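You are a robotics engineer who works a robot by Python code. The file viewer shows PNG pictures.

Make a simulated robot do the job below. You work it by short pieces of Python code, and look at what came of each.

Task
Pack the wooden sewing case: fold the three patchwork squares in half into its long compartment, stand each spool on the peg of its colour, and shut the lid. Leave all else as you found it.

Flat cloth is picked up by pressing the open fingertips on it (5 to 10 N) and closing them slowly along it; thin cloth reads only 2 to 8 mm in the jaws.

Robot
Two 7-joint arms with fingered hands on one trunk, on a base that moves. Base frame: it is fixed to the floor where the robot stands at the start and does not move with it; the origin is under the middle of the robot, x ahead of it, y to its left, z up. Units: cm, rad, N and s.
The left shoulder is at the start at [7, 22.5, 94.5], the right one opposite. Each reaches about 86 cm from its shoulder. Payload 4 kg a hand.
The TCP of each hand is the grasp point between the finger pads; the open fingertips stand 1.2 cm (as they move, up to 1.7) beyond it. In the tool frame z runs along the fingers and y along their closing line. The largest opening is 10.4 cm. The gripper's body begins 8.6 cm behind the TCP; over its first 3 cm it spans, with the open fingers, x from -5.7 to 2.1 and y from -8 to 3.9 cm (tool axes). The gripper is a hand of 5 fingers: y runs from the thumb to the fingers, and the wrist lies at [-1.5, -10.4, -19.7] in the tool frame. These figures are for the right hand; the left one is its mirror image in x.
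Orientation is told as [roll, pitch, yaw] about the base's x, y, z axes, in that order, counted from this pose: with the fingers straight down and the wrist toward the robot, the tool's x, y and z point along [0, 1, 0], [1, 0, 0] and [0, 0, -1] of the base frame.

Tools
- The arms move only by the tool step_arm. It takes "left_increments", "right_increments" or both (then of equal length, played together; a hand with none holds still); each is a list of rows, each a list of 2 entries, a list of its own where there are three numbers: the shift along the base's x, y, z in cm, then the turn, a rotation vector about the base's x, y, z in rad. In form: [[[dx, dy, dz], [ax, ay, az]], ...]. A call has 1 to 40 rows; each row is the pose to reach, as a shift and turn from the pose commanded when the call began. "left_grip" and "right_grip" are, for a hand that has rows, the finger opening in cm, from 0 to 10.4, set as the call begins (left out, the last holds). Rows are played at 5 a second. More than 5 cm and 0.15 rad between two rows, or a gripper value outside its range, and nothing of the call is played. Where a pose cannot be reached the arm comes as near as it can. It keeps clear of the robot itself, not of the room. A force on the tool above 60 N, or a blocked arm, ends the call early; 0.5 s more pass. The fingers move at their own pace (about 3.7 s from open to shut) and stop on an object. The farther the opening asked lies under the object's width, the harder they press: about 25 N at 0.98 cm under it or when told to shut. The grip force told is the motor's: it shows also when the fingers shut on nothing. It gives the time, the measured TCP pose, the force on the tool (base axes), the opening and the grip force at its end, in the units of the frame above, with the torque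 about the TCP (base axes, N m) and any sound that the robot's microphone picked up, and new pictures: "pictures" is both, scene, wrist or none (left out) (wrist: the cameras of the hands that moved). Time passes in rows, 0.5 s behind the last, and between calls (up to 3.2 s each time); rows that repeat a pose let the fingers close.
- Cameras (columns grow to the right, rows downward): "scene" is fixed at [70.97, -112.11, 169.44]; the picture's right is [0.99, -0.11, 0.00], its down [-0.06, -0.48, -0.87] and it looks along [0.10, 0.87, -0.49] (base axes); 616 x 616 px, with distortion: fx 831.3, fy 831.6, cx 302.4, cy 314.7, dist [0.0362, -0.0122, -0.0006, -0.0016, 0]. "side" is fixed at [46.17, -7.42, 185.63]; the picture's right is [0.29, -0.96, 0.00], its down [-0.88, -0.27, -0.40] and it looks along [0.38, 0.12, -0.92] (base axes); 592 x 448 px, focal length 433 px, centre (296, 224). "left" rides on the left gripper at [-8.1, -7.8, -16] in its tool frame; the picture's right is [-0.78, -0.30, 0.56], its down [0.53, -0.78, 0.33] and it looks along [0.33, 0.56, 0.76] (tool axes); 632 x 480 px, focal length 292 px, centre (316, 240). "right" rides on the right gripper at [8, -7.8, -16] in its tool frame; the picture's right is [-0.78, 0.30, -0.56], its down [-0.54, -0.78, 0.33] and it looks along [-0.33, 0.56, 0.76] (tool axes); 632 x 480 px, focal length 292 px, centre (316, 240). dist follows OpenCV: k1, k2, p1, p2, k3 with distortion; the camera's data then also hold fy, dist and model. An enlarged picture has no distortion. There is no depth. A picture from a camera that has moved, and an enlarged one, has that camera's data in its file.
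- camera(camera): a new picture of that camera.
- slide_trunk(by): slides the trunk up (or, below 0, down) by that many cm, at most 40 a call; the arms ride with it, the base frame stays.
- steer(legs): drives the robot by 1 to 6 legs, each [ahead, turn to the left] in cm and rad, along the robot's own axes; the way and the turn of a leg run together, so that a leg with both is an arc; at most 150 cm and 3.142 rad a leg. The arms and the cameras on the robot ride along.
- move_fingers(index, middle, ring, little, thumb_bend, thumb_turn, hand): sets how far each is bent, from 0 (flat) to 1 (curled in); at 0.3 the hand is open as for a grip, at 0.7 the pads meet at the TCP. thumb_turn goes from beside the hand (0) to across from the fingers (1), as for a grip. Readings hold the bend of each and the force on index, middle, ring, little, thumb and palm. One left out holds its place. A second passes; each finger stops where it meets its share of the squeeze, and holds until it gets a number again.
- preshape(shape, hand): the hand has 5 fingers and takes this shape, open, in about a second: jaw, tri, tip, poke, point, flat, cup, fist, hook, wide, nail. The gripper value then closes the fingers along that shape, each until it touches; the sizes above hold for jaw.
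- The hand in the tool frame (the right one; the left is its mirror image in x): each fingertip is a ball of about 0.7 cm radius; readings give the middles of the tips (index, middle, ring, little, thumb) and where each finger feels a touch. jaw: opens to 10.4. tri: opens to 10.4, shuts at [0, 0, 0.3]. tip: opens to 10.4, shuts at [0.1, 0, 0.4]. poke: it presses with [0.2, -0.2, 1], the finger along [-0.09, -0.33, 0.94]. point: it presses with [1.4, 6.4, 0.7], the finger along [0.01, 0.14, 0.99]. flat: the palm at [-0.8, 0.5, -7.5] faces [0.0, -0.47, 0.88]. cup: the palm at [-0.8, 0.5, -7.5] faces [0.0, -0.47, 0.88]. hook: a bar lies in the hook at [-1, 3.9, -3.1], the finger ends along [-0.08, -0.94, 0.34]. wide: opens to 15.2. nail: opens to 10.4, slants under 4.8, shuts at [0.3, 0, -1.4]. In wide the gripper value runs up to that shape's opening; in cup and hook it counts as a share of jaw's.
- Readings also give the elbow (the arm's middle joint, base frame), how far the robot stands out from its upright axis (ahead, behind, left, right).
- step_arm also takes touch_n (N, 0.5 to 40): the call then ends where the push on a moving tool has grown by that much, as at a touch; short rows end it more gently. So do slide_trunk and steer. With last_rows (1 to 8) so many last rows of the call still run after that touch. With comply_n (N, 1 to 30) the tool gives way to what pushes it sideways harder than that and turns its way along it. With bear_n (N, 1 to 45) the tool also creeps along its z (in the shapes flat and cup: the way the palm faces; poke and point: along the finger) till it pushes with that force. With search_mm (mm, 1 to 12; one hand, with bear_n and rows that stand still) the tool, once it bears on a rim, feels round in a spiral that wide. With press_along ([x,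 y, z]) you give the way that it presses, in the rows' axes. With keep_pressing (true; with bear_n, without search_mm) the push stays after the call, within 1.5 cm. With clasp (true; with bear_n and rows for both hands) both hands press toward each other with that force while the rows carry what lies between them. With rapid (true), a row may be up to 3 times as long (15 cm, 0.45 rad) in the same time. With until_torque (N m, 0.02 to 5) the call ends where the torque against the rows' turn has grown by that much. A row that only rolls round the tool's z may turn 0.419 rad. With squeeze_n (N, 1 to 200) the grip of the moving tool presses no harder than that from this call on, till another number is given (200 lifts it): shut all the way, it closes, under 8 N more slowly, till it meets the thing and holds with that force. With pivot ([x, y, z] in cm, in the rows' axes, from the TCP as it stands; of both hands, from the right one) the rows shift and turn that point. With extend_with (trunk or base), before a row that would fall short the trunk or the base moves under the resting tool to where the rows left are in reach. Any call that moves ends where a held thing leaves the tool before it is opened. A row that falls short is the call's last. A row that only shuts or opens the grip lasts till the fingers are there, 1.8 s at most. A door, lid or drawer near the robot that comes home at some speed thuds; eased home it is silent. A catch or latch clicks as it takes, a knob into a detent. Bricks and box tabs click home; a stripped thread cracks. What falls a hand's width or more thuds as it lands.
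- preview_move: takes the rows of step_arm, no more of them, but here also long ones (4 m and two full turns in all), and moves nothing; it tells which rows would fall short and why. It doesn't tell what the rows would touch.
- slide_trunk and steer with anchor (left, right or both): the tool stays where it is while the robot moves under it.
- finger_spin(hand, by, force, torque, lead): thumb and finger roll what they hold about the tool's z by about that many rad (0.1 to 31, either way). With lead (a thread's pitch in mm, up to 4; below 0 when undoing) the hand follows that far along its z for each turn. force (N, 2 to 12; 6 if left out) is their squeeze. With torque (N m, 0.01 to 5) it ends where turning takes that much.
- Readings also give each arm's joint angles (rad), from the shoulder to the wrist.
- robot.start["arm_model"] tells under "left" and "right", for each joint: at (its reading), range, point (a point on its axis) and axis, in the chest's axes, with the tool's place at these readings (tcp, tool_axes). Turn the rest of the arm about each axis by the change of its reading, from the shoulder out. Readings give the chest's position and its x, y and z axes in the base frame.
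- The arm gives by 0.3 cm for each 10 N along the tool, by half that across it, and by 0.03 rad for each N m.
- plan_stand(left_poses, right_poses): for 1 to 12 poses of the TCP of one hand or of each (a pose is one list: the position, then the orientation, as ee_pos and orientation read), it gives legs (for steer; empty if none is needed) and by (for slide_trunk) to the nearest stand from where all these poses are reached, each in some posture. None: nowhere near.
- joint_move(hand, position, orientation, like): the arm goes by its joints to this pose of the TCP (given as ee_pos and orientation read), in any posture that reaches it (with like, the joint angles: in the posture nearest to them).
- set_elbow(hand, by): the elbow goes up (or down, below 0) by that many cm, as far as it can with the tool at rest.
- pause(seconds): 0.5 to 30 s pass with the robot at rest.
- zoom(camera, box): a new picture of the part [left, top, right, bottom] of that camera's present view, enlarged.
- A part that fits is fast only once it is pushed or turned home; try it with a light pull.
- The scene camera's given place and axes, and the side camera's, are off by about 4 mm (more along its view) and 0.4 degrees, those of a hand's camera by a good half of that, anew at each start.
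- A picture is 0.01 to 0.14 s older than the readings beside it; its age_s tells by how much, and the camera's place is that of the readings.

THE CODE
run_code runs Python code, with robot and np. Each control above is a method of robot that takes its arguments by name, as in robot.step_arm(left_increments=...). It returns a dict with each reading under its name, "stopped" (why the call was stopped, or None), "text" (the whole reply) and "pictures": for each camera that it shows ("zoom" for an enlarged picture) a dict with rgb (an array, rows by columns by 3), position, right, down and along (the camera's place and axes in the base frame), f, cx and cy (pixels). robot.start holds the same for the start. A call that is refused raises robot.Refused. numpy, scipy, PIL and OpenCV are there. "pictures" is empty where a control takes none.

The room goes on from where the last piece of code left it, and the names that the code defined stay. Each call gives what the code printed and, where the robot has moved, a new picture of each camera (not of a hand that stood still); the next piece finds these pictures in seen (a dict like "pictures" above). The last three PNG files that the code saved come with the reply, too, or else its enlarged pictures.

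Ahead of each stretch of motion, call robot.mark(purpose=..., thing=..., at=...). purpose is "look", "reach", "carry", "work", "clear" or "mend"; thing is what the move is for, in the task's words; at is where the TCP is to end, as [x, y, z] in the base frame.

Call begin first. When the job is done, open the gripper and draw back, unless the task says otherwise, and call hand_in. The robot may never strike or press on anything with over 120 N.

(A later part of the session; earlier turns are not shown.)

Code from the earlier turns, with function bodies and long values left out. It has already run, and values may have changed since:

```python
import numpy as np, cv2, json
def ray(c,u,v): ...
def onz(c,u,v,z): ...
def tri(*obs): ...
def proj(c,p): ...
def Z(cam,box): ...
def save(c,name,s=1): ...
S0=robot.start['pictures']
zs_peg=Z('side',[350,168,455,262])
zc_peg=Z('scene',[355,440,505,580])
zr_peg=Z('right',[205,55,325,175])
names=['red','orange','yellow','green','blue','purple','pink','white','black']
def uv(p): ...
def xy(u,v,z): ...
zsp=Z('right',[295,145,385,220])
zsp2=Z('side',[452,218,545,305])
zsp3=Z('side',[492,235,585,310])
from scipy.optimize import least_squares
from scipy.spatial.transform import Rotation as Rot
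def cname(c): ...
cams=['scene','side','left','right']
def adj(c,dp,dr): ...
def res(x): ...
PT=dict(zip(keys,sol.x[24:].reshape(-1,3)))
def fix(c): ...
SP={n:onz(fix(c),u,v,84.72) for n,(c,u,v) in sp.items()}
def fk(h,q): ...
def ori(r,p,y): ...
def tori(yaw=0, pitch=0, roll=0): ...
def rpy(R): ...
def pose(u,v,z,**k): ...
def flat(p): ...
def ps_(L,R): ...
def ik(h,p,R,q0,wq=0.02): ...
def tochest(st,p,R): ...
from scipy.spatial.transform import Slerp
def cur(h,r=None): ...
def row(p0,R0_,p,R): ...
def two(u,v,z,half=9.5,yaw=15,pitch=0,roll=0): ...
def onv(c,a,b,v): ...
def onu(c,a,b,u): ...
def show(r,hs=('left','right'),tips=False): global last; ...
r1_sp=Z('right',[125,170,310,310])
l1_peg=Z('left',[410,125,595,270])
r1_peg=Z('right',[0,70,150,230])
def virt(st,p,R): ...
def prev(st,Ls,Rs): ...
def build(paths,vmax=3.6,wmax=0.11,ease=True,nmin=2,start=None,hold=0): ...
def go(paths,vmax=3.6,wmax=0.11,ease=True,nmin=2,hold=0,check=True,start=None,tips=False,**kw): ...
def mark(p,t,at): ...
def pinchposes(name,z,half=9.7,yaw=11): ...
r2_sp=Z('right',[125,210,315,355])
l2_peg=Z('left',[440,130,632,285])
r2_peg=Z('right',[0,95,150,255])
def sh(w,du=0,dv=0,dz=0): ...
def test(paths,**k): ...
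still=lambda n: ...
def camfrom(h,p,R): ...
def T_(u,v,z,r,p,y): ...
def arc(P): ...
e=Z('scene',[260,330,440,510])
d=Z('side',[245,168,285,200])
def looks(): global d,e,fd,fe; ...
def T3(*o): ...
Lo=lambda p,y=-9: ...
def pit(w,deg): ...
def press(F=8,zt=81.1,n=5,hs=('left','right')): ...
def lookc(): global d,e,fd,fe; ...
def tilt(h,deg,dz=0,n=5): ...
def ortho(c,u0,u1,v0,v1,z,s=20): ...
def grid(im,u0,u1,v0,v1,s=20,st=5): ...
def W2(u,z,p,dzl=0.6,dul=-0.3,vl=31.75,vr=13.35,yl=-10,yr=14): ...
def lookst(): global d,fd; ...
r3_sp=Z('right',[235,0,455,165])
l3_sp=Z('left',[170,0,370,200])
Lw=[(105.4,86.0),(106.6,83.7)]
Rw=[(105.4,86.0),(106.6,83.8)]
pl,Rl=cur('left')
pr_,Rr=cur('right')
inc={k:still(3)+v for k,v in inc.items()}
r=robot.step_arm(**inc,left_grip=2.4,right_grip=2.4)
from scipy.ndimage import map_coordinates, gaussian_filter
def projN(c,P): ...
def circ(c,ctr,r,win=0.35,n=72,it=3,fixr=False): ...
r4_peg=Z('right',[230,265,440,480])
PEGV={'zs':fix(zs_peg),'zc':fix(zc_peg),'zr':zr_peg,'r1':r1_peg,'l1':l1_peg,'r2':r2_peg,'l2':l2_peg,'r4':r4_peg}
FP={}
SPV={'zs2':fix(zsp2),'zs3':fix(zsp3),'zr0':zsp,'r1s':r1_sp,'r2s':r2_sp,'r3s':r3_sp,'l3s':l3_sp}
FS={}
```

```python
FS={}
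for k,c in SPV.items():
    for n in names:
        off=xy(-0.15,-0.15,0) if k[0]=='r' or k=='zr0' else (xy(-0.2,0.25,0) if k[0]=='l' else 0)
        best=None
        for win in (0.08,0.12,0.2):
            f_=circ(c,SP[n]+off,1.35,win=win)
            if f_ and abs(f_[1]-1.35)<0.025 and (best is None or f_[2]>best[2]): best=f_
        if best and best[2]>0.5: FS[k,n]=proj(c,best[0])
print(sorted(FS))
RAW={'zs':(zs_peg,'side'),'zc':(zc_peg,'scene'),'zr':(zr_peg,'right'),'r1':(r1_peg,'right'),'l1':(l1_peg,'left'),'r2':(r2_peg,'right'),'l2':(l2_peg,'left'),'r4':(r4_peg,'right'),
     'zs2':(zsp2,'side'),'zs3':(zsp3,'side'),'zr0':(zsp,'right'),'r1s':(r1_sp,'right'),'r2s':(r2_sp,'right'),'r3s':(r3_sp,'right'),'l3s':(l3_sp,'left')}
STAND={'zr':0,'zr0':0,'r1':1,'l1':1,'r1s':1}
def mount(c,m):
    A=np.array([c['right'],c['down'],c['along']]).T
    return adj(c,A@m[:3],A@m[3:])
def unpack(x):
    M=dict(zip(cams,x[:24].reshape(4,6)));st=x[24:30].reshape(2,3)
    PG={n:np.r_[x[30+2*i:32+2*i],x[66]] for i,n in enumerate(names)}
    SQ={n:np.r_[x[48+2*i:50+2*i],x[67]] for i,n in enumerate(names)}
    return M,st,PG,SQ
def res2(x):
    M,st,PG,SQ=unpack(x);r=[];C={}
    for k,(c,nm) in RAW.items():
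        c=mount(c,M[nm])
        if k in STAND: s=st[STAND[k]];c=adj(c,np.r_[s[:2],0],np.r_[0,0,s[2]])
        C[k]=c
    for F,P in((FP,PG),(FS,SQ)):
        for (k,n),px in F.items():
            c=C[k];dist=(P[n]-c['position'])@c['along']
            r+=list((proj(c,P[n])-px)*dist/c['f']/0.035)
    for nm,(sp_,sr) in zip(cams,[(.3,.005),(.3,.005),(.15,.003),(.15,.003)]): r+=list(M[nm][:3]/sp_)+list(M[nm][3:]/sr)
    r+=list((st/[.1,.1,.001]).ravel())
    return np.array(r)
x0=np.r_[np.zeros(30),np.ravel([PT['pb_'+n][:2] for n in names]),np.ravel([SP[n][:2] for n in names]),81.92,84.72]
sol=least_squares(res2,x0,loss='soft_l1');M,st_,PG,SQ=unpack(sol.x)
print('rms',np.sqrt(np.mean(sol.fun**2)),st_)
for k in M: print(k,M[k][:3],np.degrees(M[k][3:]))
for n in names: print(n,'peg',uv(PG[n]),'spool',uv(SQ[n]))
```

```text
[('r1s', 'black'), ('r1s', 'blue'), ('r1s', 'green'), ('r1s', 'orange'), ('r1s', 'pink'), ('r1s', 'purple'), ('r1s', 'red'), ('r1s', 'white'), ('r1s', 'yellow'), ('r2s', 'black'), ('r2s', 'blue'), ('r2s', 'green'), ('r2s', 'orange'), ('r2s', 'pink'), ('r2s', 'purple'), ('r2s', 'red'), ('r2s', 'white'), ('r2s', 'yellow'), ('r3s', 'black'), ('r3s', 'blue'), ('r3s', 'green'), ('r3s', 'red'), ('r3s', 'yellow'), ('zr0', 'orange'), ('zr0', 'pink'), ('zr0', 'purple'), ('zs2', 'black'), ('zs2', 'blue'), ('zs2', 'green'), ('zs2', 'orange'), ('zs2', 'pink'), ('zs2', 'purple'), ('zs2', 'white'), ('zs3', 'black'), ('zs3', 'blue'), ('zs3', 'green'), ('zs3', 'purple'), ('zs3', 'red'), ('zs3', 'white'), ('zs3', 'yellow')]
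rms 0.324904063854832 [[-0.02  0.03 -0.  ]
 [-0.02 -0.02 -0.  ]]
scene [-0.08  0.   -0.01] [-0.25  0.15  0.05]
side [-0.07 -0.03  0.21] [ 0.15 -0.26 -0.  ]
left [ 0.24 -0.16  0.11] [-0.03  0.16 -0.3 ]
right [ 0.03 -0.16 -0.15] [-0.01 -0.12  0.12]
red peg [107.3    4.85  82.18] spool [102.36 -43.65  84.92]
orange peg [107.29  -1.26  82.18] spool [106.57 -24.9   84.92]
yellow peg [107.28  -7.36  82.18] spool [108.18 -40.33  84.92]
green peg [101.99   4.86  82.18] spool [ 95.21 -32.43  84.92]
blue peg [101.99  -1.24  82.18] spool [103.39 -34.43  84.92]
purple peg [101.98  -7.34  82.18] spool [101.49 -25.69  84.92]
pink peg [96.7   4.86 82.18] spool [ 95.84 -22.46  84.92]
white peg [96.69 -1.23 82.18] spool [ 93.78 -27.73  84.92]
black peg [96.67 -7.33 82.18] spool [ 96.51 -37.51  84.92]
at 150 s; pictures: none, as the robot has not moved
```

```python
def fixm(c,nm): return mount(c,M[nm])
mark('reach','red spool',SQ['red']+[0,0,-0.6])
r=robot.preshape(shape='tri',hand='right');show(r,hs=['right'],tips=True);print(r['right_bend'])
s=uv(SQ['red'])
r=go({'right':[(xy(100,-15,93),tori(yaw=6)),(xy(s[0]-0.5,s[1]+3,90.5),tori()),(xy(s[0],s[1]+0.2,87.3),tori())]},vmax=4.2,right_grip=4.4,tips=True)
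def lookr(box=[200,190,440,400]):
    return fixm(Z('right',box),'right')
g=lookr();d=Z('side',[500,225,592,330])
```

```text
t 151.1 stopped None
  right uvz [101.    10.01  91.49] rpy [ 0.11 -1.89 11.91] F [1.4, 0.0, -0.7] w 9.41 gf 0.2 ff [0.1, 0.1, 0.1, 0.1, 0.0, 0.0] elb [ 79.94 -23.   111.7 ]
    tips [[0.9, 5.8, 0.28], [-0.9, 5.81, 0.45], [-2.47, -0.85, -5.28], [-3.6, -0.86, -5.71], [-0.12, -5.95, 0.14]] q [1.494, -0.019, -1.573, 1.265, 0.876, -1.25, 1.19]
[0.32, 0.31, 0.94, 0.93, 0.35, 0.98]
t 154.9 stopped None
  right uvz [102.38 -43.49  87.25] rpy [0.11 0.   0.1 ] F [0.1, -0.2, -0.6] w 4.3 gf 0.1 ff [0.0, 0.0, 0.0, 0.1, 0.0, 0.0] elb [ 62.73 -54.63 111.6 ]
    tips [[0.88, 2.9, 0.41], [-0.89, 2.94, 0.38], [-2.48, -0.69, -5.54], [-3.64, -0.89, -6.22], [0.01, -2.99, 0.33]] q [1.386, 1.129, -1.545, 1.508, 1.197, -0.84, 0.518]
at 155 s; pictures: scene, right, side, 325_zoom.png, 326_zoom.png
```

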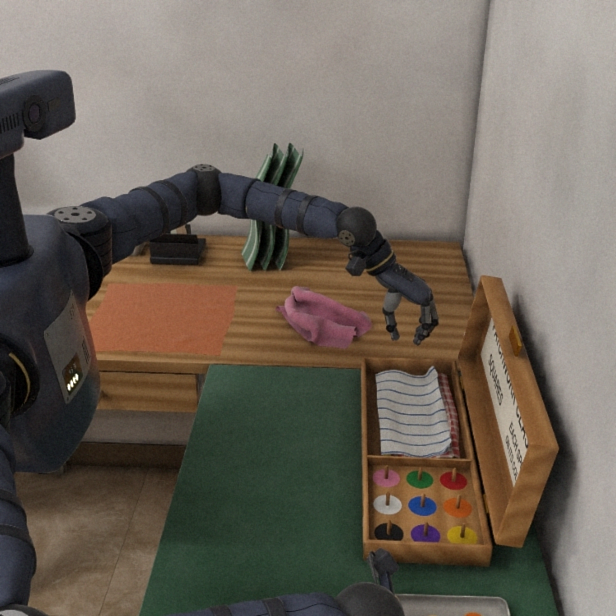

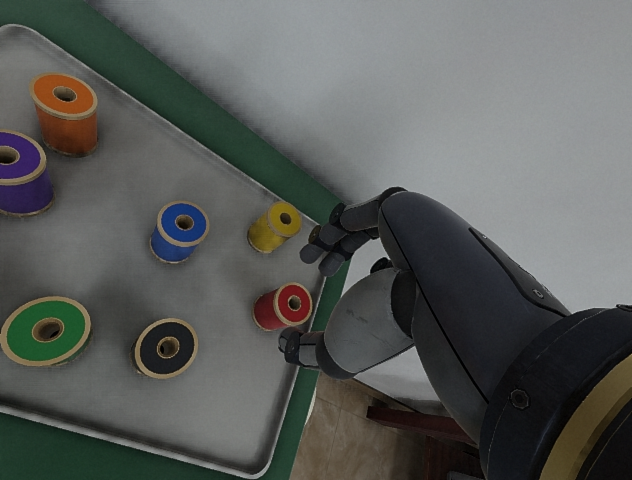

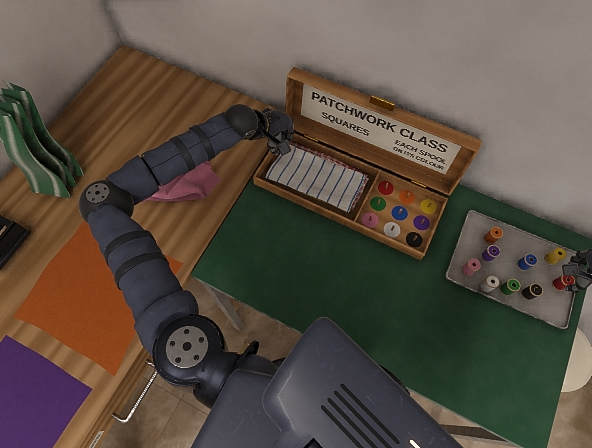

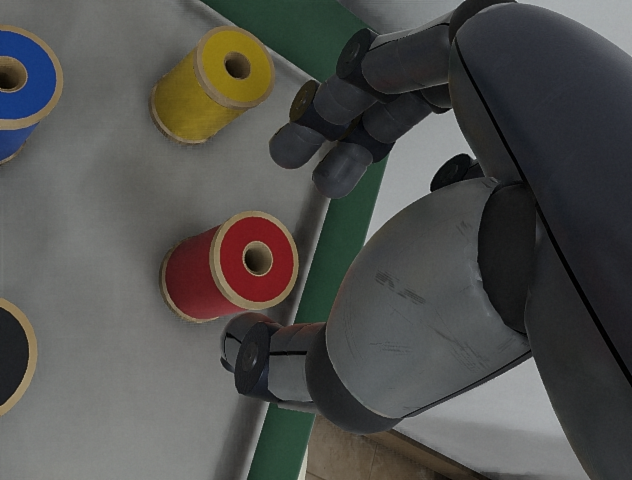

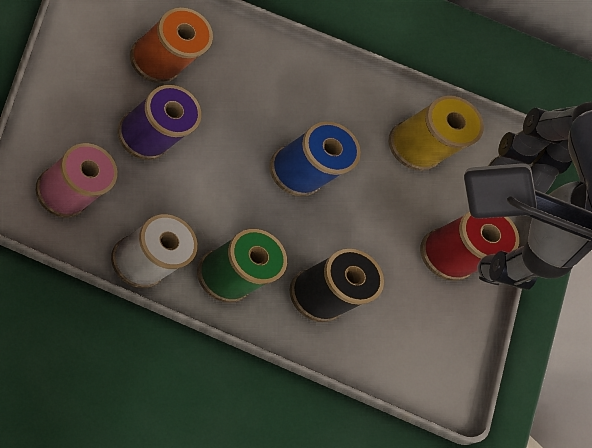

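```python
r5a=Z('right',[0,180,330,400]);r5b=Z('right',[0,50,310,280])
for k,c in (('r5a',r5a),('r5b',r5b)):
    RAW[k]=(c,'right');cm=fixm(c,'right')
    for n in names:
        f_=circ(cm,SQ[n],1.35,win=0.1)
        if f_ and abs(f_[1]-1.35)<0.025 and f_[2]>0.55: FS[k,n]=proj(cm,f_[0]);print(k,n,uv(f_[0])-uv(SQ[n]),round(f_[1],3),f_[2])
sol=least_squares(res2,sol.x,loss='soft_l1');M,st_,PG,SQ=unpack(sol.x)
print('rms',np.sqrt(np.mean(sol.fun**2)))
for k in M: print(k,M[k][:3],np.degrees(M[k][3:]))
for n in names: print(n,'peg',uv(PG[n]),'spool',uv(SQ[n]))
# spool height: draw bottom circles on the side view
c=fixm(r3_sp,'right');im=c['rgb'].copy();a=np.linspace(0,2*np.pi,60)
for n,zb_ in (('green',80.4),('black',80.6),('red',80.2)):
    for z in (zb_,SQ[n][2]):
        for p in projN(c,np.c_[SQ[n][0]+1.6*np.cos(a),SQ[n][1]+1.6*np.sin(a),0*a+z]): cv2.circle(im,(int(p[0]),int(p[1])),1,(0,255,255),-1)
save(im,'a.png',1.5)
looks();save(e,'e.png');save(d,'d.png')
```

```text
r5a red [-0.   -0.01  0.  ] 1.344 1.0
r5a yellow [-0.   -0.01  0.  ] 1.341 0.9305555555555556
r5a green [ 0.01 -0.02  0.  ] 1.345 1.0
r5a blue [-0.   -0.02  0.  ] 1.344 1.0
r5a black [ 0.01 -0.01  0.  ] 1.343 1.0
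r5b orange [-0.   -0.01  0.  ] 1.349 1.0
r5b yellow [-0.   -0.01  0.  ] 1.347 0.9861111111111112
r5b blue [ 0.   -0.02  0.  ] 1.344 1.0
rms 0.31738531213049714
scene [-0.1   0.01 -0.02] [-0.25  0.14  0.06]
side [-0.08 -0.02  0.21] [ 0.13 -0.25  0.  ]
left [ 0.26 -0.15  0.1 ] [-0.03  0.18 -0.3 ]
right [ 0.02 -0.13 -0.17] [-0.02 -0.1   0.12]
red peg [107.26   4.82  82.17] spool [102.32 -43.67  84.92]
orange peg [107.26  -1.28  82.17] spool [106.53 -24.92  84.92]
yellow peg [107.25  -7.38  82.17] spool [108.14 -40.35  84.92]
green peg [101.96   4.83  82.17] spool [ 95.17 -32.45  84.92]
blue peg [101.95  -1.27  82.17] spool [103.36 -34.45  84.92]
purple peg [101.94  -7.37  82.17] spool [101.46 -25.72  84.92]
pink peg [96.66  4.84 82.17] spool [ 95.81 -22.48  84.92]
white peg [96.65 -1.26 82.17] spool [ 93.74 -27.75  84.92]
black peg [96.64 -7.36 82.17] spool [ 96.47 -37.54  84.92]
at 155 s; pictures: a.png, e.png, d.png
```

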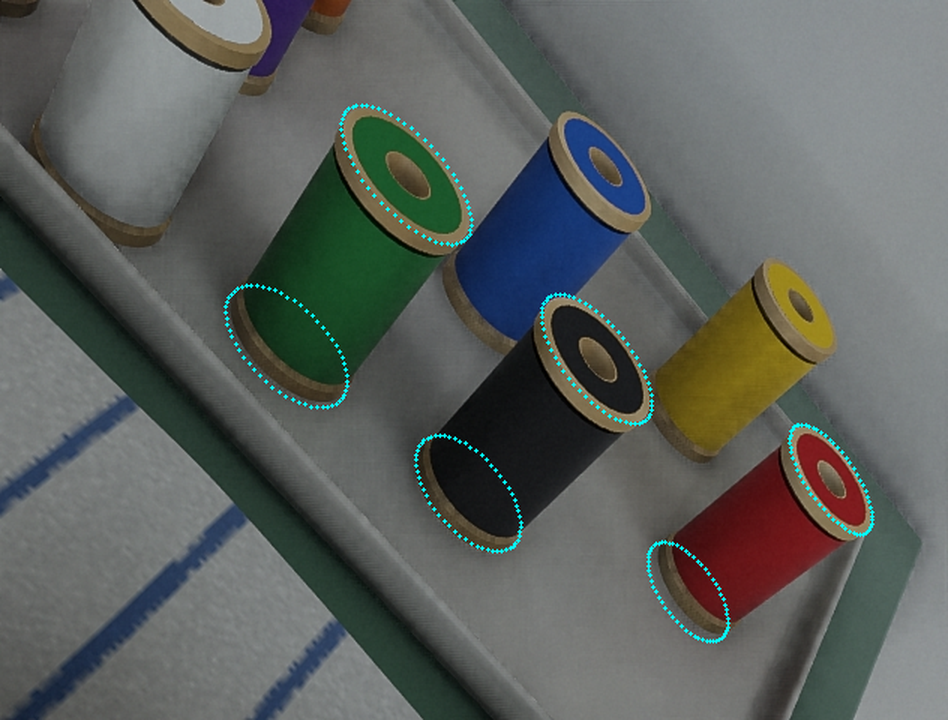

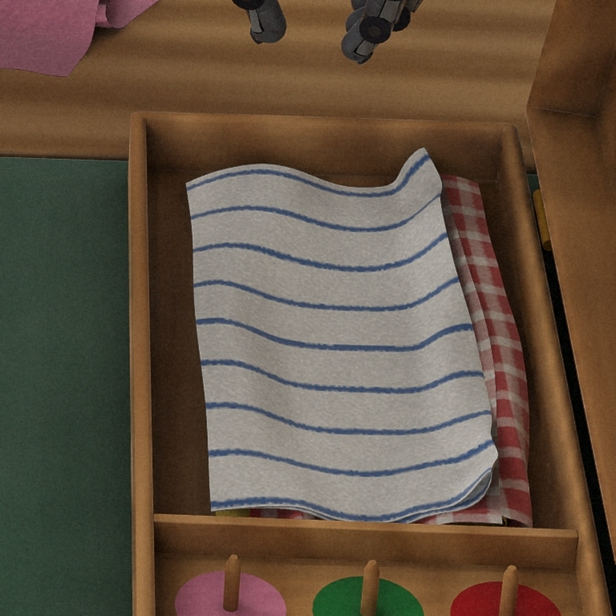

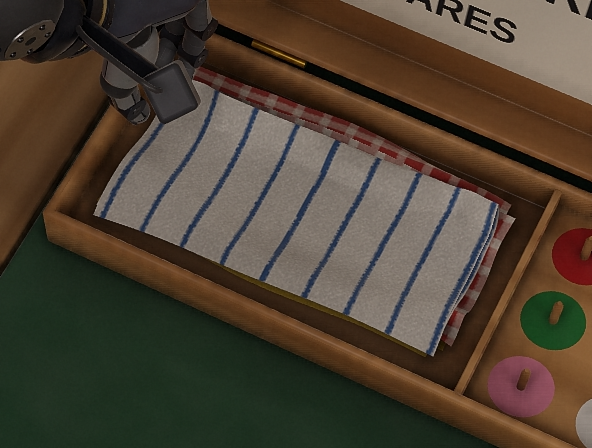

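```python
GZ=84.35
def gp(n,yaw=0,z=GZ):
    R=tori(yaw=yaw);p=SQ[n].copy();p[2]=z;return p-0.12*R[:,1],R
mark('reach','red spool',gp('red')[0])
r=go({'right':[gp('red',z=86.2),gp('red')]},vmax=1.2)
r=robot.step_arm(right_increments=still(1),right_grip=2.0,squeeze_n=10);show(r,hs=['right'],tips=True)
g=lookr([230,220,390,380])
def inhand(n,guess=None,box=[250,230,380,370],verbose=True):
    """spool top centre in the tool frame"""
    c=lookr(box);p,R=cur('right');best=None
    g0=p+R@(np.array([0,0.12,GZ-SQ[n][2]]) if guess is None else guess)
    for off in [(0,0),(.15,0),(-.15,0),(0,.15),(0,-.15)]:
        for rad in (1.35,):
            f_=circ(c,g0+xy(*off,0),rad,win=0.16)
            if f_ and abs(f_[1]-rad)<0.05 and (best is None or f_[2]>best[2]): best=f_
    if best is None: print('no fit');return None,c
    t=R.T@(best[0]-p)
    if verbose: print(n,'top in tool',t,'r %.3f q %.2f'%best[1:],'world',uv(best[0]))
    return t,c
t,c=inhand('red')
```

```text
t 156.3 stopped None
  right uvz [102.23 -43.61  84.36] rpy [ 0.11  0.   -0.01] F [-0.8, -1.2, 0.5] w 4.3 gf 0.1 ff [0.0, 0.1, 0.1, 0.1, 0.0, 0.0] elb [ 62.91 -54.5  110.6 ]
t 157.8 stopped None
  right uvz [102.22 -43.62  84.35] rpy [ 0.11  0.   -0.01] F [-0.5, -0.2, 0.9] w 2.48 gf 9.8 ff [3.9, 5.0, 0.1, 0.0, 8.8, 0.0] elb [ 62.91 -54.5  110.6 ]
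    tips [[0.9, 1.73, 0.35], [-0.89, 1.96, 0.34], [-2.54, -0.64, -5.97], [-3.59, -0.75, -6.63], [0.02, -1.86, 0.21]] q [1.33, 1.119, -1.553, 1.485, 1.162, -0.778, 0.538]
red top in tool [-0.1   0.08 -0.57] r 1.343 q 1.00 world [102.31 -43.73  84.92]
at 158 s; pictures: scene, right, side, 335_zoom.png, 336_zoom.png
```

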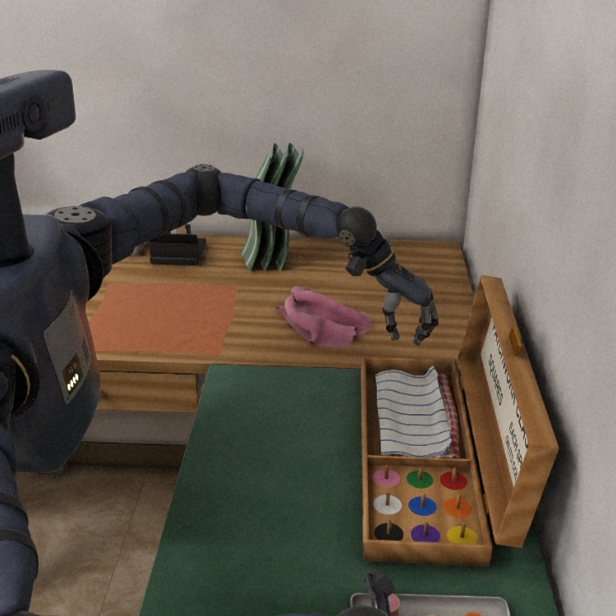

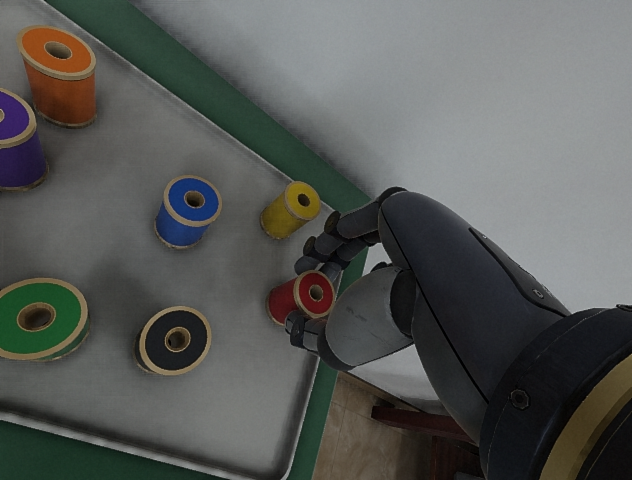

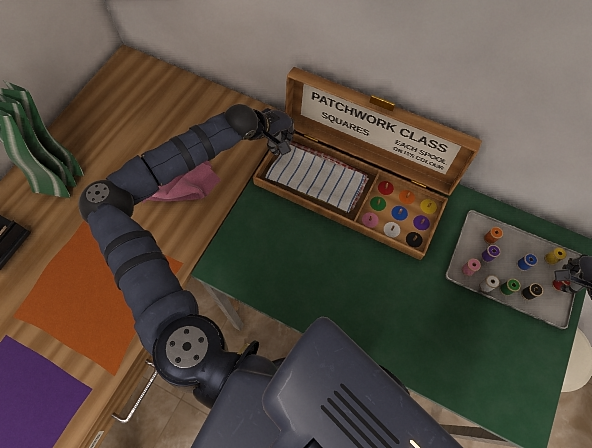

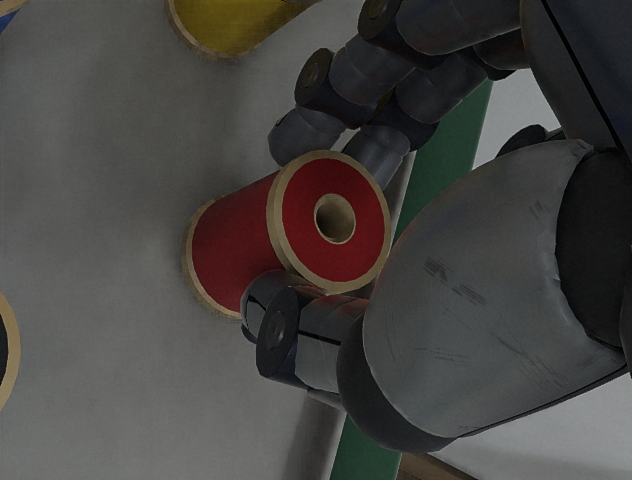

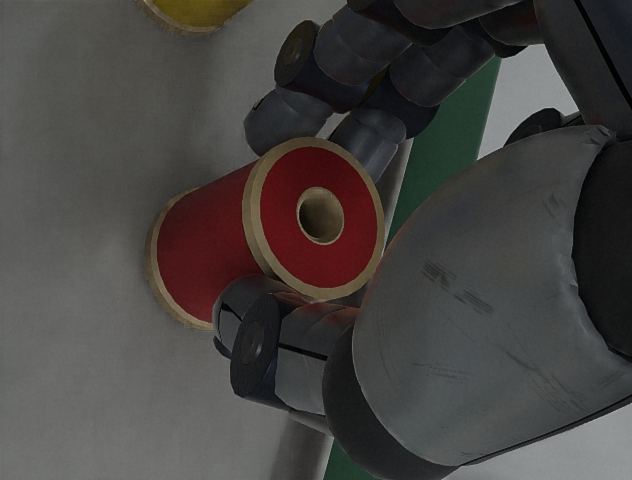

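```python
def botfit(c,top,axis_R,guess=None,rt=None,zoff=4.1):
    """centre of the thread's lower edge from its visible arc"""
    im=gaussian_filter(c['rgb'].astype(float),(0.8,0.8,0))
    ctr=top-np.array([0,0,zoff]) if guess is None else guess.copy()
    cam=c['position']-ctr;a0=np.arctan2(cam[1],cam[0])
    a=a0+np.radians(np.linspace(-62,40,36));D=np.stack([np.cos(a),np.sin(a),0*a],1)
    rr=np.linspace(1.0,2.0,101);P=ctr+D[:,None,:]*rr[None,:,None];px=projN(c,P)-0.5
    S=np.stack([map_coordinates(im[...,j],[px[...,1],px[...,0]],order=1,mode='nearest') for j in range(3)],-1)
    ref=S[:,:8].mean(1,keepdims=True)
    ch=lambda x:np.concatenate([x/(x.sum(-1,keepdims=True)+15)*3,np.log(x.sum(-1,keepdims=True)+15)*0.35],-1)
    dist=np.linalg.norm(ch(S)-ch(ref),axis=-1)
    pts=[]
    for i in range(len(a)):
        thr=max(0.1,0.45*dist[i,:85].max()) if dist[i].max()>0.12 else None
        if thr is None: continue
        j=np.argmax(dist[i]>thr)
        if j>8: pts.append(P[i,j,:2])
    pts=np.array(pts)
    if rt is None: return np.linalg.norm(pts-ctr[:2],axis=1)
    s=least_squares(lambda x:np.r_[np.linalg.norm(pts-x,axis=1)-rt,0.02*(x-ctr[:2])],ctr[:2],loss='cauchy',f_scale=0.03)
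    return np.r_[s.x,ctr[2]],np.mean(abs(s.fun[:-2])<0.04),len(pts)
p,R=cur('right');print(np.round(botfit(c,p+R@t,R),2))
HZ=89.3
def carry(n,t,yaw=0,vmax=4.2):
    p,R=cur('right');Rt=tori(yaw=yaw);goal=PG[n]-Rt@np.r_[t[:2],0];goal[2]=HZ
    a=uv(p);b=uv(goal);dv=b-a;L=np.hypot(*dv[:2]);e_=np.r_[dv[:2]/L,0]
    mark('carry',n+' spool',np.r_[goal[:2],86.0])
    W=[(p+[0,0,4.6],R),(xy(*(a+4*e_)[:2],91.7),Slerp([0,1],Rot.from_matrix([R,Rt]))(0.25).as_matrix()),(xy(*(b-2.5*e_)[:2],91.9),Rt),(goal,Rt)]
    return go({'right':W},vmax=vmax,wmax=.13)
r=carry('red',t)
t,c=inhand('red',t)
p,R=cur('right');print(np.round(botfit(c,p+R@t,R),2))
e=Z('scene',[420,420,500,500]);fe=fixm(e,'scene')
```

```text
[1.45 1.45 1.46 1.46 1.47 1.46 1.46 1.47 1.47 1.47 1.47 1.47 1.48 1.48
 1.47 1.48 1.48 1.48 1.48 1.48 1.48 1.48 1.49 1.48 1.48 1.49 1.49 1.5
 1.49 1.5  1.5  1.5  1.5  1.5  1.51 1.51]
t 161.5 stopped None
  right uvz [107.13   4.94  89.32] rpy [-0.4  -0.11 -0.01] F [-0.4, -1.0, -0.1] w 2.38 gf 10.1 ff [4.0, 4.8, 0.1, 0.0, 8.4, 0.0] elb [ 79.74 -22.42 110.9 ]
red top in tool [-0.07  0.04 -0.57] r 1.349 q 1.00 world [107.17   4.88  89.89]
[1.43 1.43 1.43 1.43 1.43 1.42 1.42 1.43 1.42 1.42 1.42 1.42 1.42 1.42
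 1.42 1.42 1.43 1.42 1.42 1.42 1.43 1.43 1.43 1.42 1.43 1.43 1.43 1.43
 1.43 1.44 1.44 1.44 1.44 1.44 1.45 1.45]
at 161 s; pictures: scene, right, side, 340_zoom.png, 341_zoom.png
```

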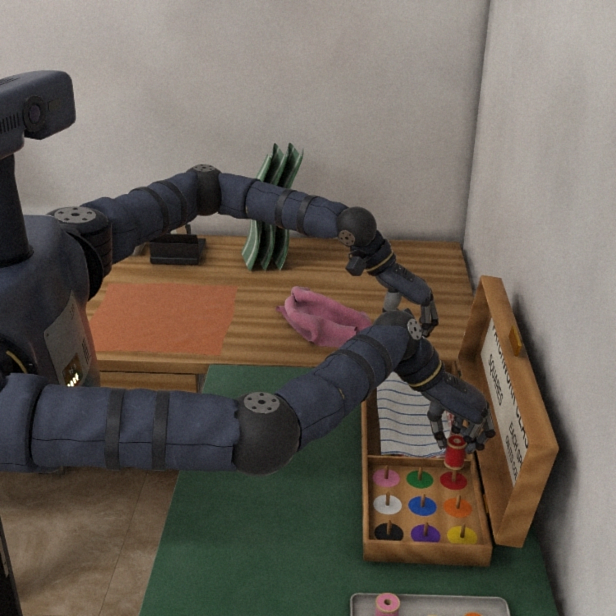

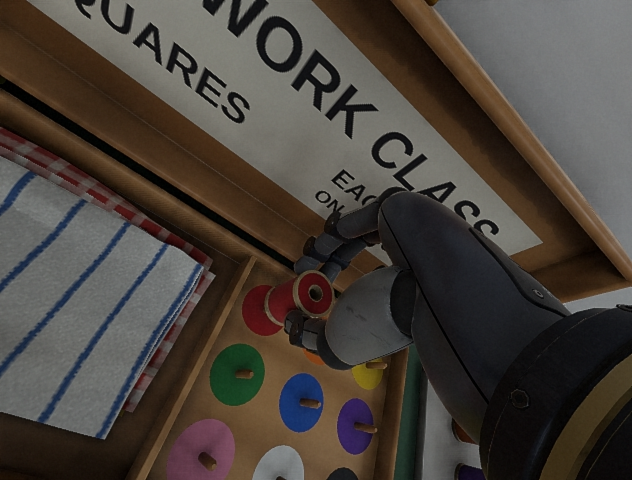

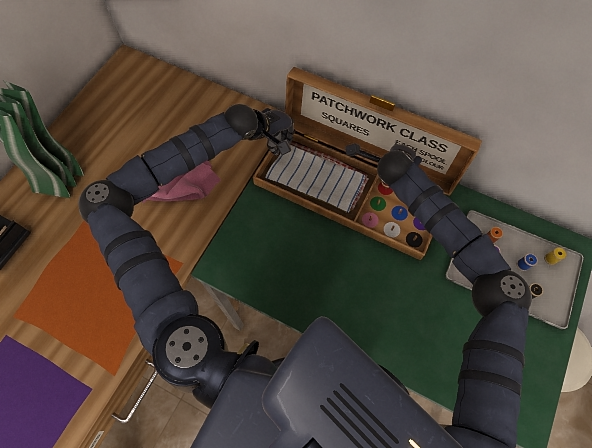

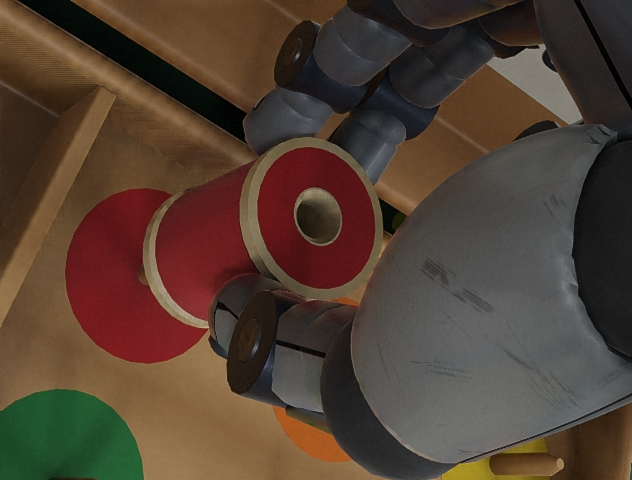

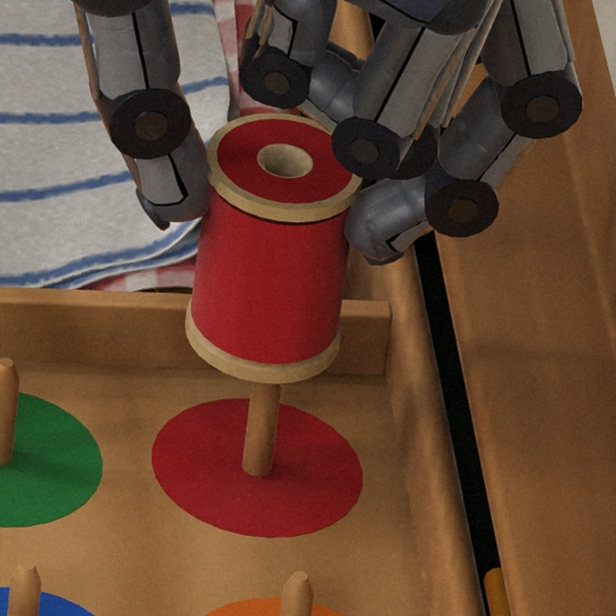

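```python
def pegoffset(verbose=True):
    c=lookr([130,200,420,480]);D=[]
    for n in names:
        if n in placed: continue
        f_=circ(c,PG[n],2.15,win=0.2)
        if f_ and abs(f_[1]-2.15)<0.03 and f_[2]>0.45: D.append(f_[0]-PG[n])
    off=np.median(D,0) if D else np.zeros(3)
    if verbose: print('peg offset',uv(off),len(D))
    return off
placed=[]
def aim(n,t):
    t,c=inhand(n,t);p,R=cur('right');top=p+R@t
    b,q,m=botfit(c,top,R,rt=1.48)
    print('foot-top',uv(b-top)[:2],'q %.2f n %d'%(q,m))
    if q<0.5 or np.linalg.norm((b-top)[:2])>0.45: b=top
    d_=PG[n]+pegoffset()-(0.75*b+0.25*top);d_[2]=0;print('correction',uv(d_))
    return d_,t
def insert(n,d_,t):
    p,R=cur('right');zs=PG[n][2]+4.4+t[2]
    mark('carry',n+' spool',np.r_[(p+d_)[:2],zs])
    dz=zs-p[2]
    rows=[[[float(d_[0]*k),float(d_[1]*k),float(dz*f)],[0,0,0]] for k,f in ((1,.07),(1,.18),(1,.33),(1,.48),(1,.63),(1,.78),(1,.91),(1,1.0))]
    r=robot.step_arm(right_increments=rows,touch_n=6);show(r,hs=['right']);return r
d_,t=aim('red',t)
r=insert('red',d_,t)
t2,c=inhand('red',t)
e=Z('scene',[420,420,500,500]);fe=fixm(e,'scene')
```

```text
red top in tool [-0.07  0.04 -0.57] r 1.349 q 1.00 world [107.16   4.88  89.89]
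foot-top [ 0.02 -0.06] q 1.00 n 36
peg offset [0.03 0.02 0.  ] 6
correction [ 0.11 -0.    0.  ]
t 164.2 stopped None
  right uvz [107.24   4.84  86.08] rpy [-0.4  -0.23 -0.01] F [0.1, 1.9, 1.0] w 2.27 gf 7.4 ff [3.8, 4.1, 0.1, 0.0, 7.5, 0.0] elb [ 79.49 -22.16 109.1 ]
red top in tool [-0.07 -0.   -0.57] r 1.351 q 1.00 world [107.24   4.78  86.65]
at 164 s; pictures: scene, right, side, 344_zoom.png, 346_zoom.png, 347_zoom.png
```

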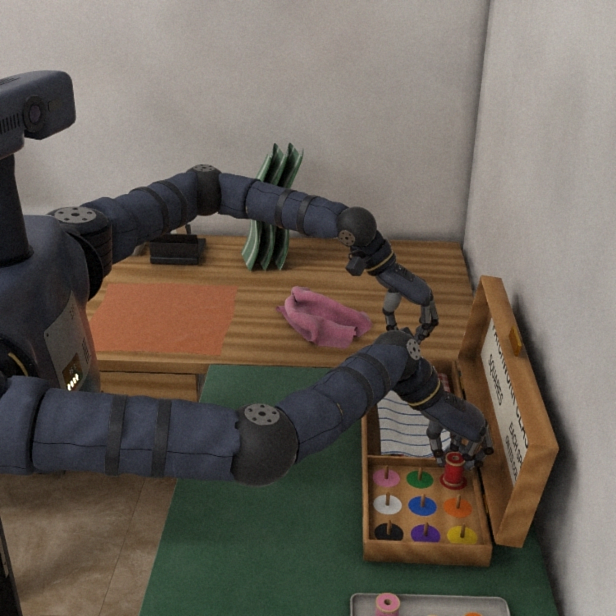

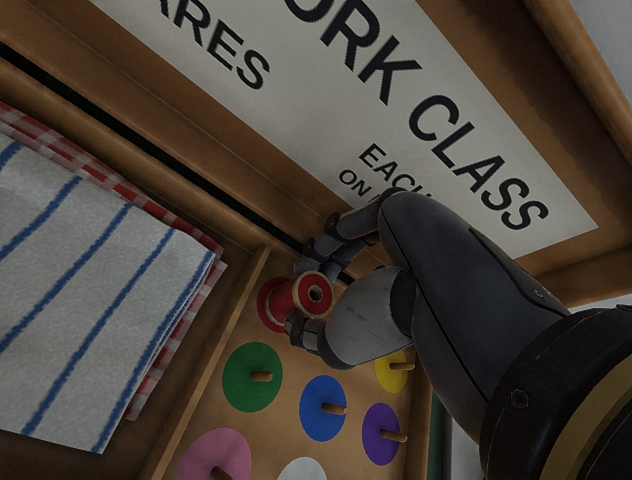

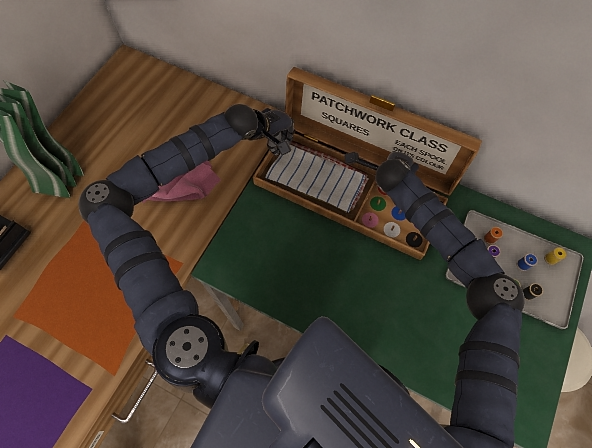

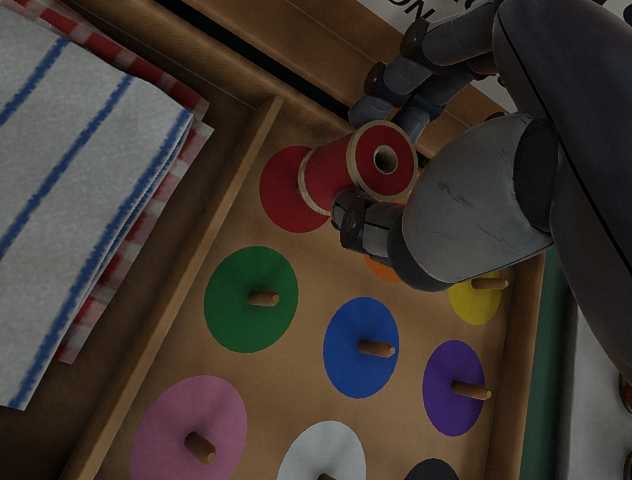

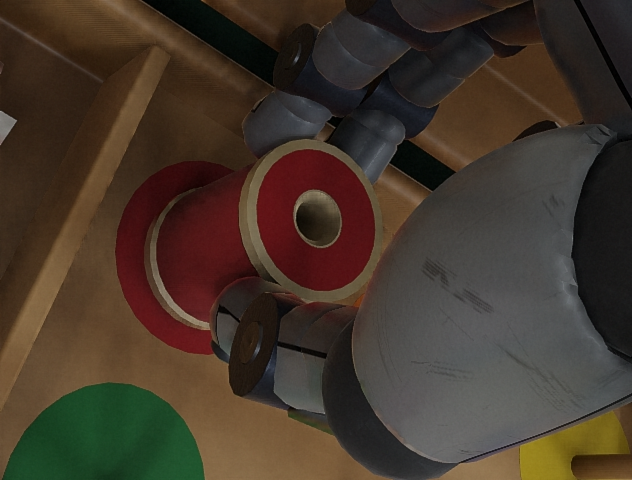

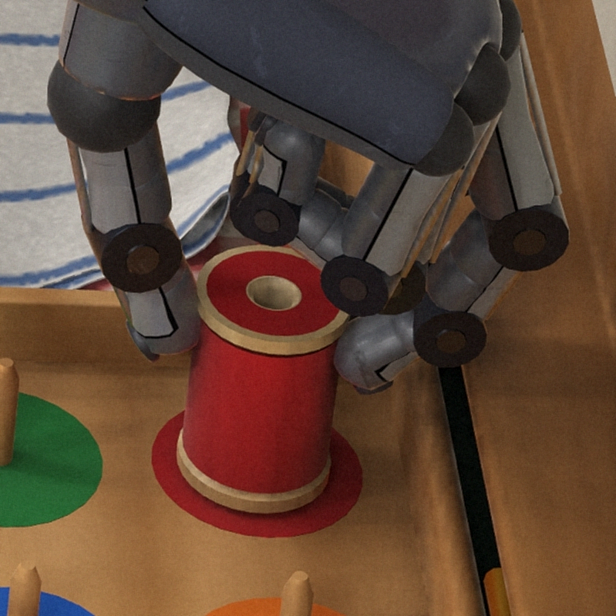

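```python
def release(n,rise=3.2):
    p,R=cur('right');mark('clear',n+' spool',p+[0,0,rise])
    rows=still(2)+[[[0,0,z],[0,0,0]] for z in (0.5,1.8,rise)]
    r=robot.step_arm(right_increments=rows,right_grip=4.3);show(r,hs=['right']);placed.append(n)
def fetch(n,yaw=0):
    p,R=cur('right');g_,Rt=gp(n,yaw);a=uv(p);b=uv(g_);dv=b-a;L=np.hypot(*dv[:2]);e_=np.r_[dv[:2]/L,0]
    mark('reach',n+' spool',g_)
    sl=Slerp([0,1],Rot.from_matrix([R,Rt]))
    W=[(xy(*(a+0.35*L*e_)[:2],90.3),sl(0.4).as_matrix()),(xy(*(b-2.0*e_)[:2],89.0),Rt),(g_+[0,0,2.4],Rt),(g_,Rt)]
    inc=build({'right':W[:3]},vmax=4.2,wmax=.13)
    lastrow=inc['right_increments'][-1]
    inc['right_increments']+=[[[lastrow[0][0],lastrow[0][1],lastrow[0][2]-dz],lastrow[1]] for dz in (1.0,1.9,2.4)]
    tx=robot.preview_move(**inc)['text']
    if 'every row is in reach' not in tx: print(tx);raise RuntimeError
    r=robot.step_arm(**inc);show(r,hs=['right'])
    c=lookr([230,220,390,380]);f_=circ(c,SQ[n],1.35,win=0.12)
    print('still in place',None if f_ is None else (uv(f_[0]-SQ[n]),f_[2]))
    r=robot.step_arm(right_increments=still(1),right_grip=2.0,squeeze_n=6.5);show(r,hs=['right'],tips=True)
    t,c=inhand(n);return t
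release('red')
t=fetch('pink',20)
```

```text
t 166.5 stopped None
  right uvz [107.2    4.77  89.32] rpy [-0.4  -0.23 -0.01] F [1.5, 0.4, -1.5] w 4.27 gf 0.0 ff [0.1, 0.1, 0.0, 0.0, 0.1, 0.0] elb [ 79.78 -22.62 111.1 ]
t 169.4 stopped None
  right uvz [ 95.77 -22.51  84.34] rpy [ 0.    0.   19.98] F [2.6, 1.4, -0.6] w 4.27 gf 0.2 ff [0.0, 0.1, 0.1, 0.1, 0.0, 0.1] elb [ 67.34 -51.39 109.7 ]
still in place (array([-0.07, -0.03,  0.  ]), np.float64(1.0))
t 170.9 stopped None
  right uvz [ 95.77 -22.48  84.36] rpy [-0.11  0.   19.98] F [1.8, 2.2, -0.7] w 2.31 gf 6.7 ff [2.7, 3.0, 0.0, 0.0, 5.6, 0.0] elb [ 67.44 -51.37 109.7 ]
    tips [[0.8, 1.76, 0.36], [-0.95, 2.0, 0.38], [-2.42, -0.85, -6.01], [-3.57, -0.75, -6.59], [0.01, -1.84, 0.3]] q [1.346, 0.949, -1.609, 1.89, 0.918, -0.904, 0.806]
no fit
at 171 s; pictures: scene, right, side, 352_zoom.png, 354_zoom.png
```

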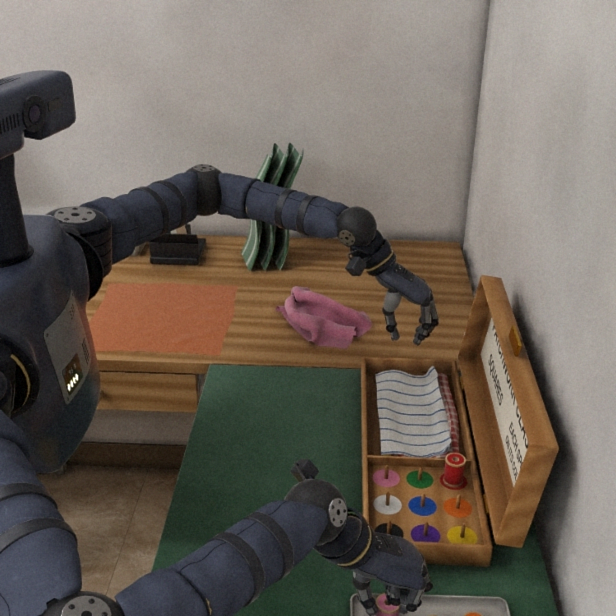

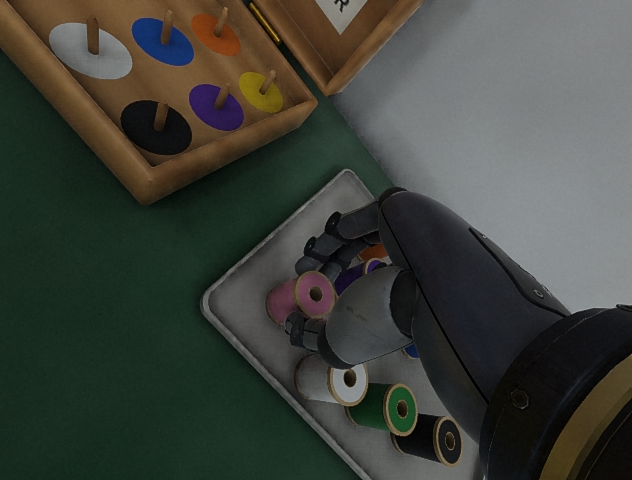

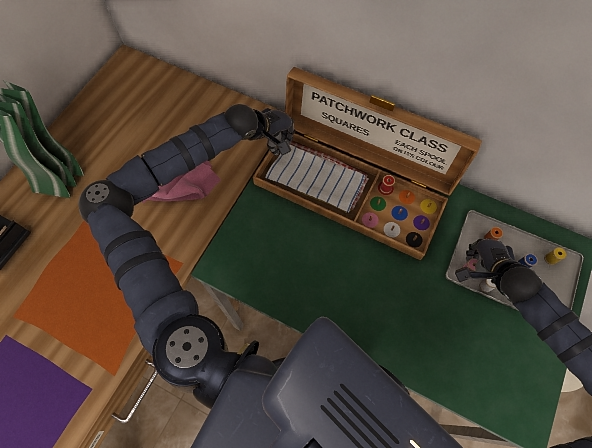

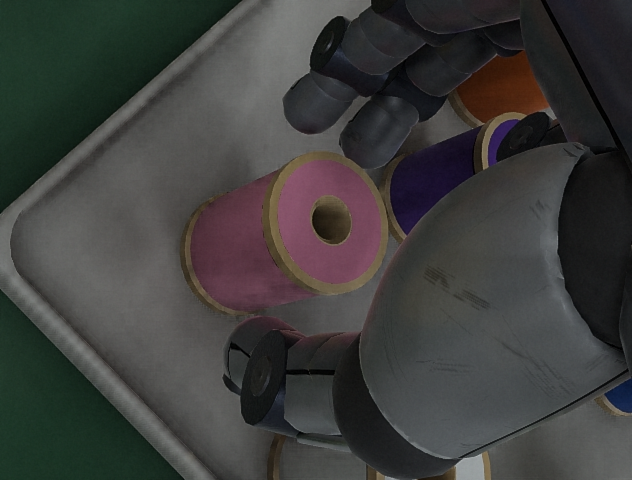

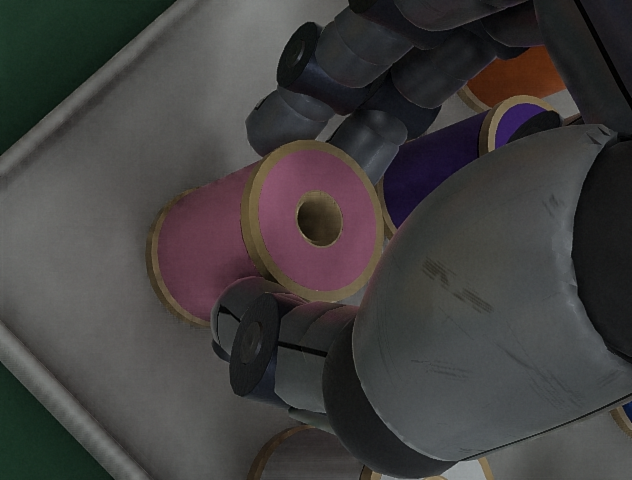

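```python
def inhand(n,guess=None,box=[250,230,380,370],verbose=True):
    c=lookr(box);p,R=cur('right');best=None
    g0=p+R@(np.array([-0.07,0.02,GZ-SQ[n][2]]) if guess is None else guess)
    for off in [(0,0),(.1,0),(-.1,0),(0,.1),(0,-.1),(.2,0),(-.2,0),(0,.2),(0,-.2)]:
        for win in (0.08,0.14):
            f_=circ(c,g0+xy(*off,0),1.35,win=win)
            if f_ and abs(f_[1]-1.35)<0.04 and (best is None or f_[2]>best[2]): best=f_
        if best is not None and best[2]>0.9: break
    if best is None: print('no fit');return None,c
    t=R.T@(best[0]-p)
    if verbose: print(n,'top in tool',t,'r %.3f q %.2f'%best[1:],'world',uv(best[0]))
    return t,c
t,c=inhand('pink')
r=carry('pink',t)
d_,t=aim('pink',t)
def lookp(n):
    x,y=proj(fixm(S0['scene'],'scene'),PG[n]+[0,0,3.5]);return Z('scene',[int(x-40),int(y-40),int(x+40),int(y+40)])
e=lookp('pink')
```

```text
pink top in tool [-0.08 -0.01 -0.57] r 1.343 q 1.00 world [ 95.79 -22.56  84.93]
t 173.5 stopped None
  right uvz [96.7   4.99 89.23] rpy [ 0.11 -0.    0.22] F [-0.8, 0.3, -0.9] w 2.24 gf 6.1 ff [2.3, 4.1, 0.1, 0.1, 5.8, 0.0] elb [ 79.83 -26.98 110.7 ]
pink top in tool [-0.35  0.02 -0.57] r 1.364 q 0.71 world [96.72  4.64 89.8 ]
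foot-top [0.01 0.2 ] q 1.00 n 36
peg offset [0.02 0.03 0.  ] 2
correction [-0.05  0.08  0.  ]
at 174 s; pictures: scene, right, side, 359_zoom.png, 360_zoom.png, 361_zoom.png
```

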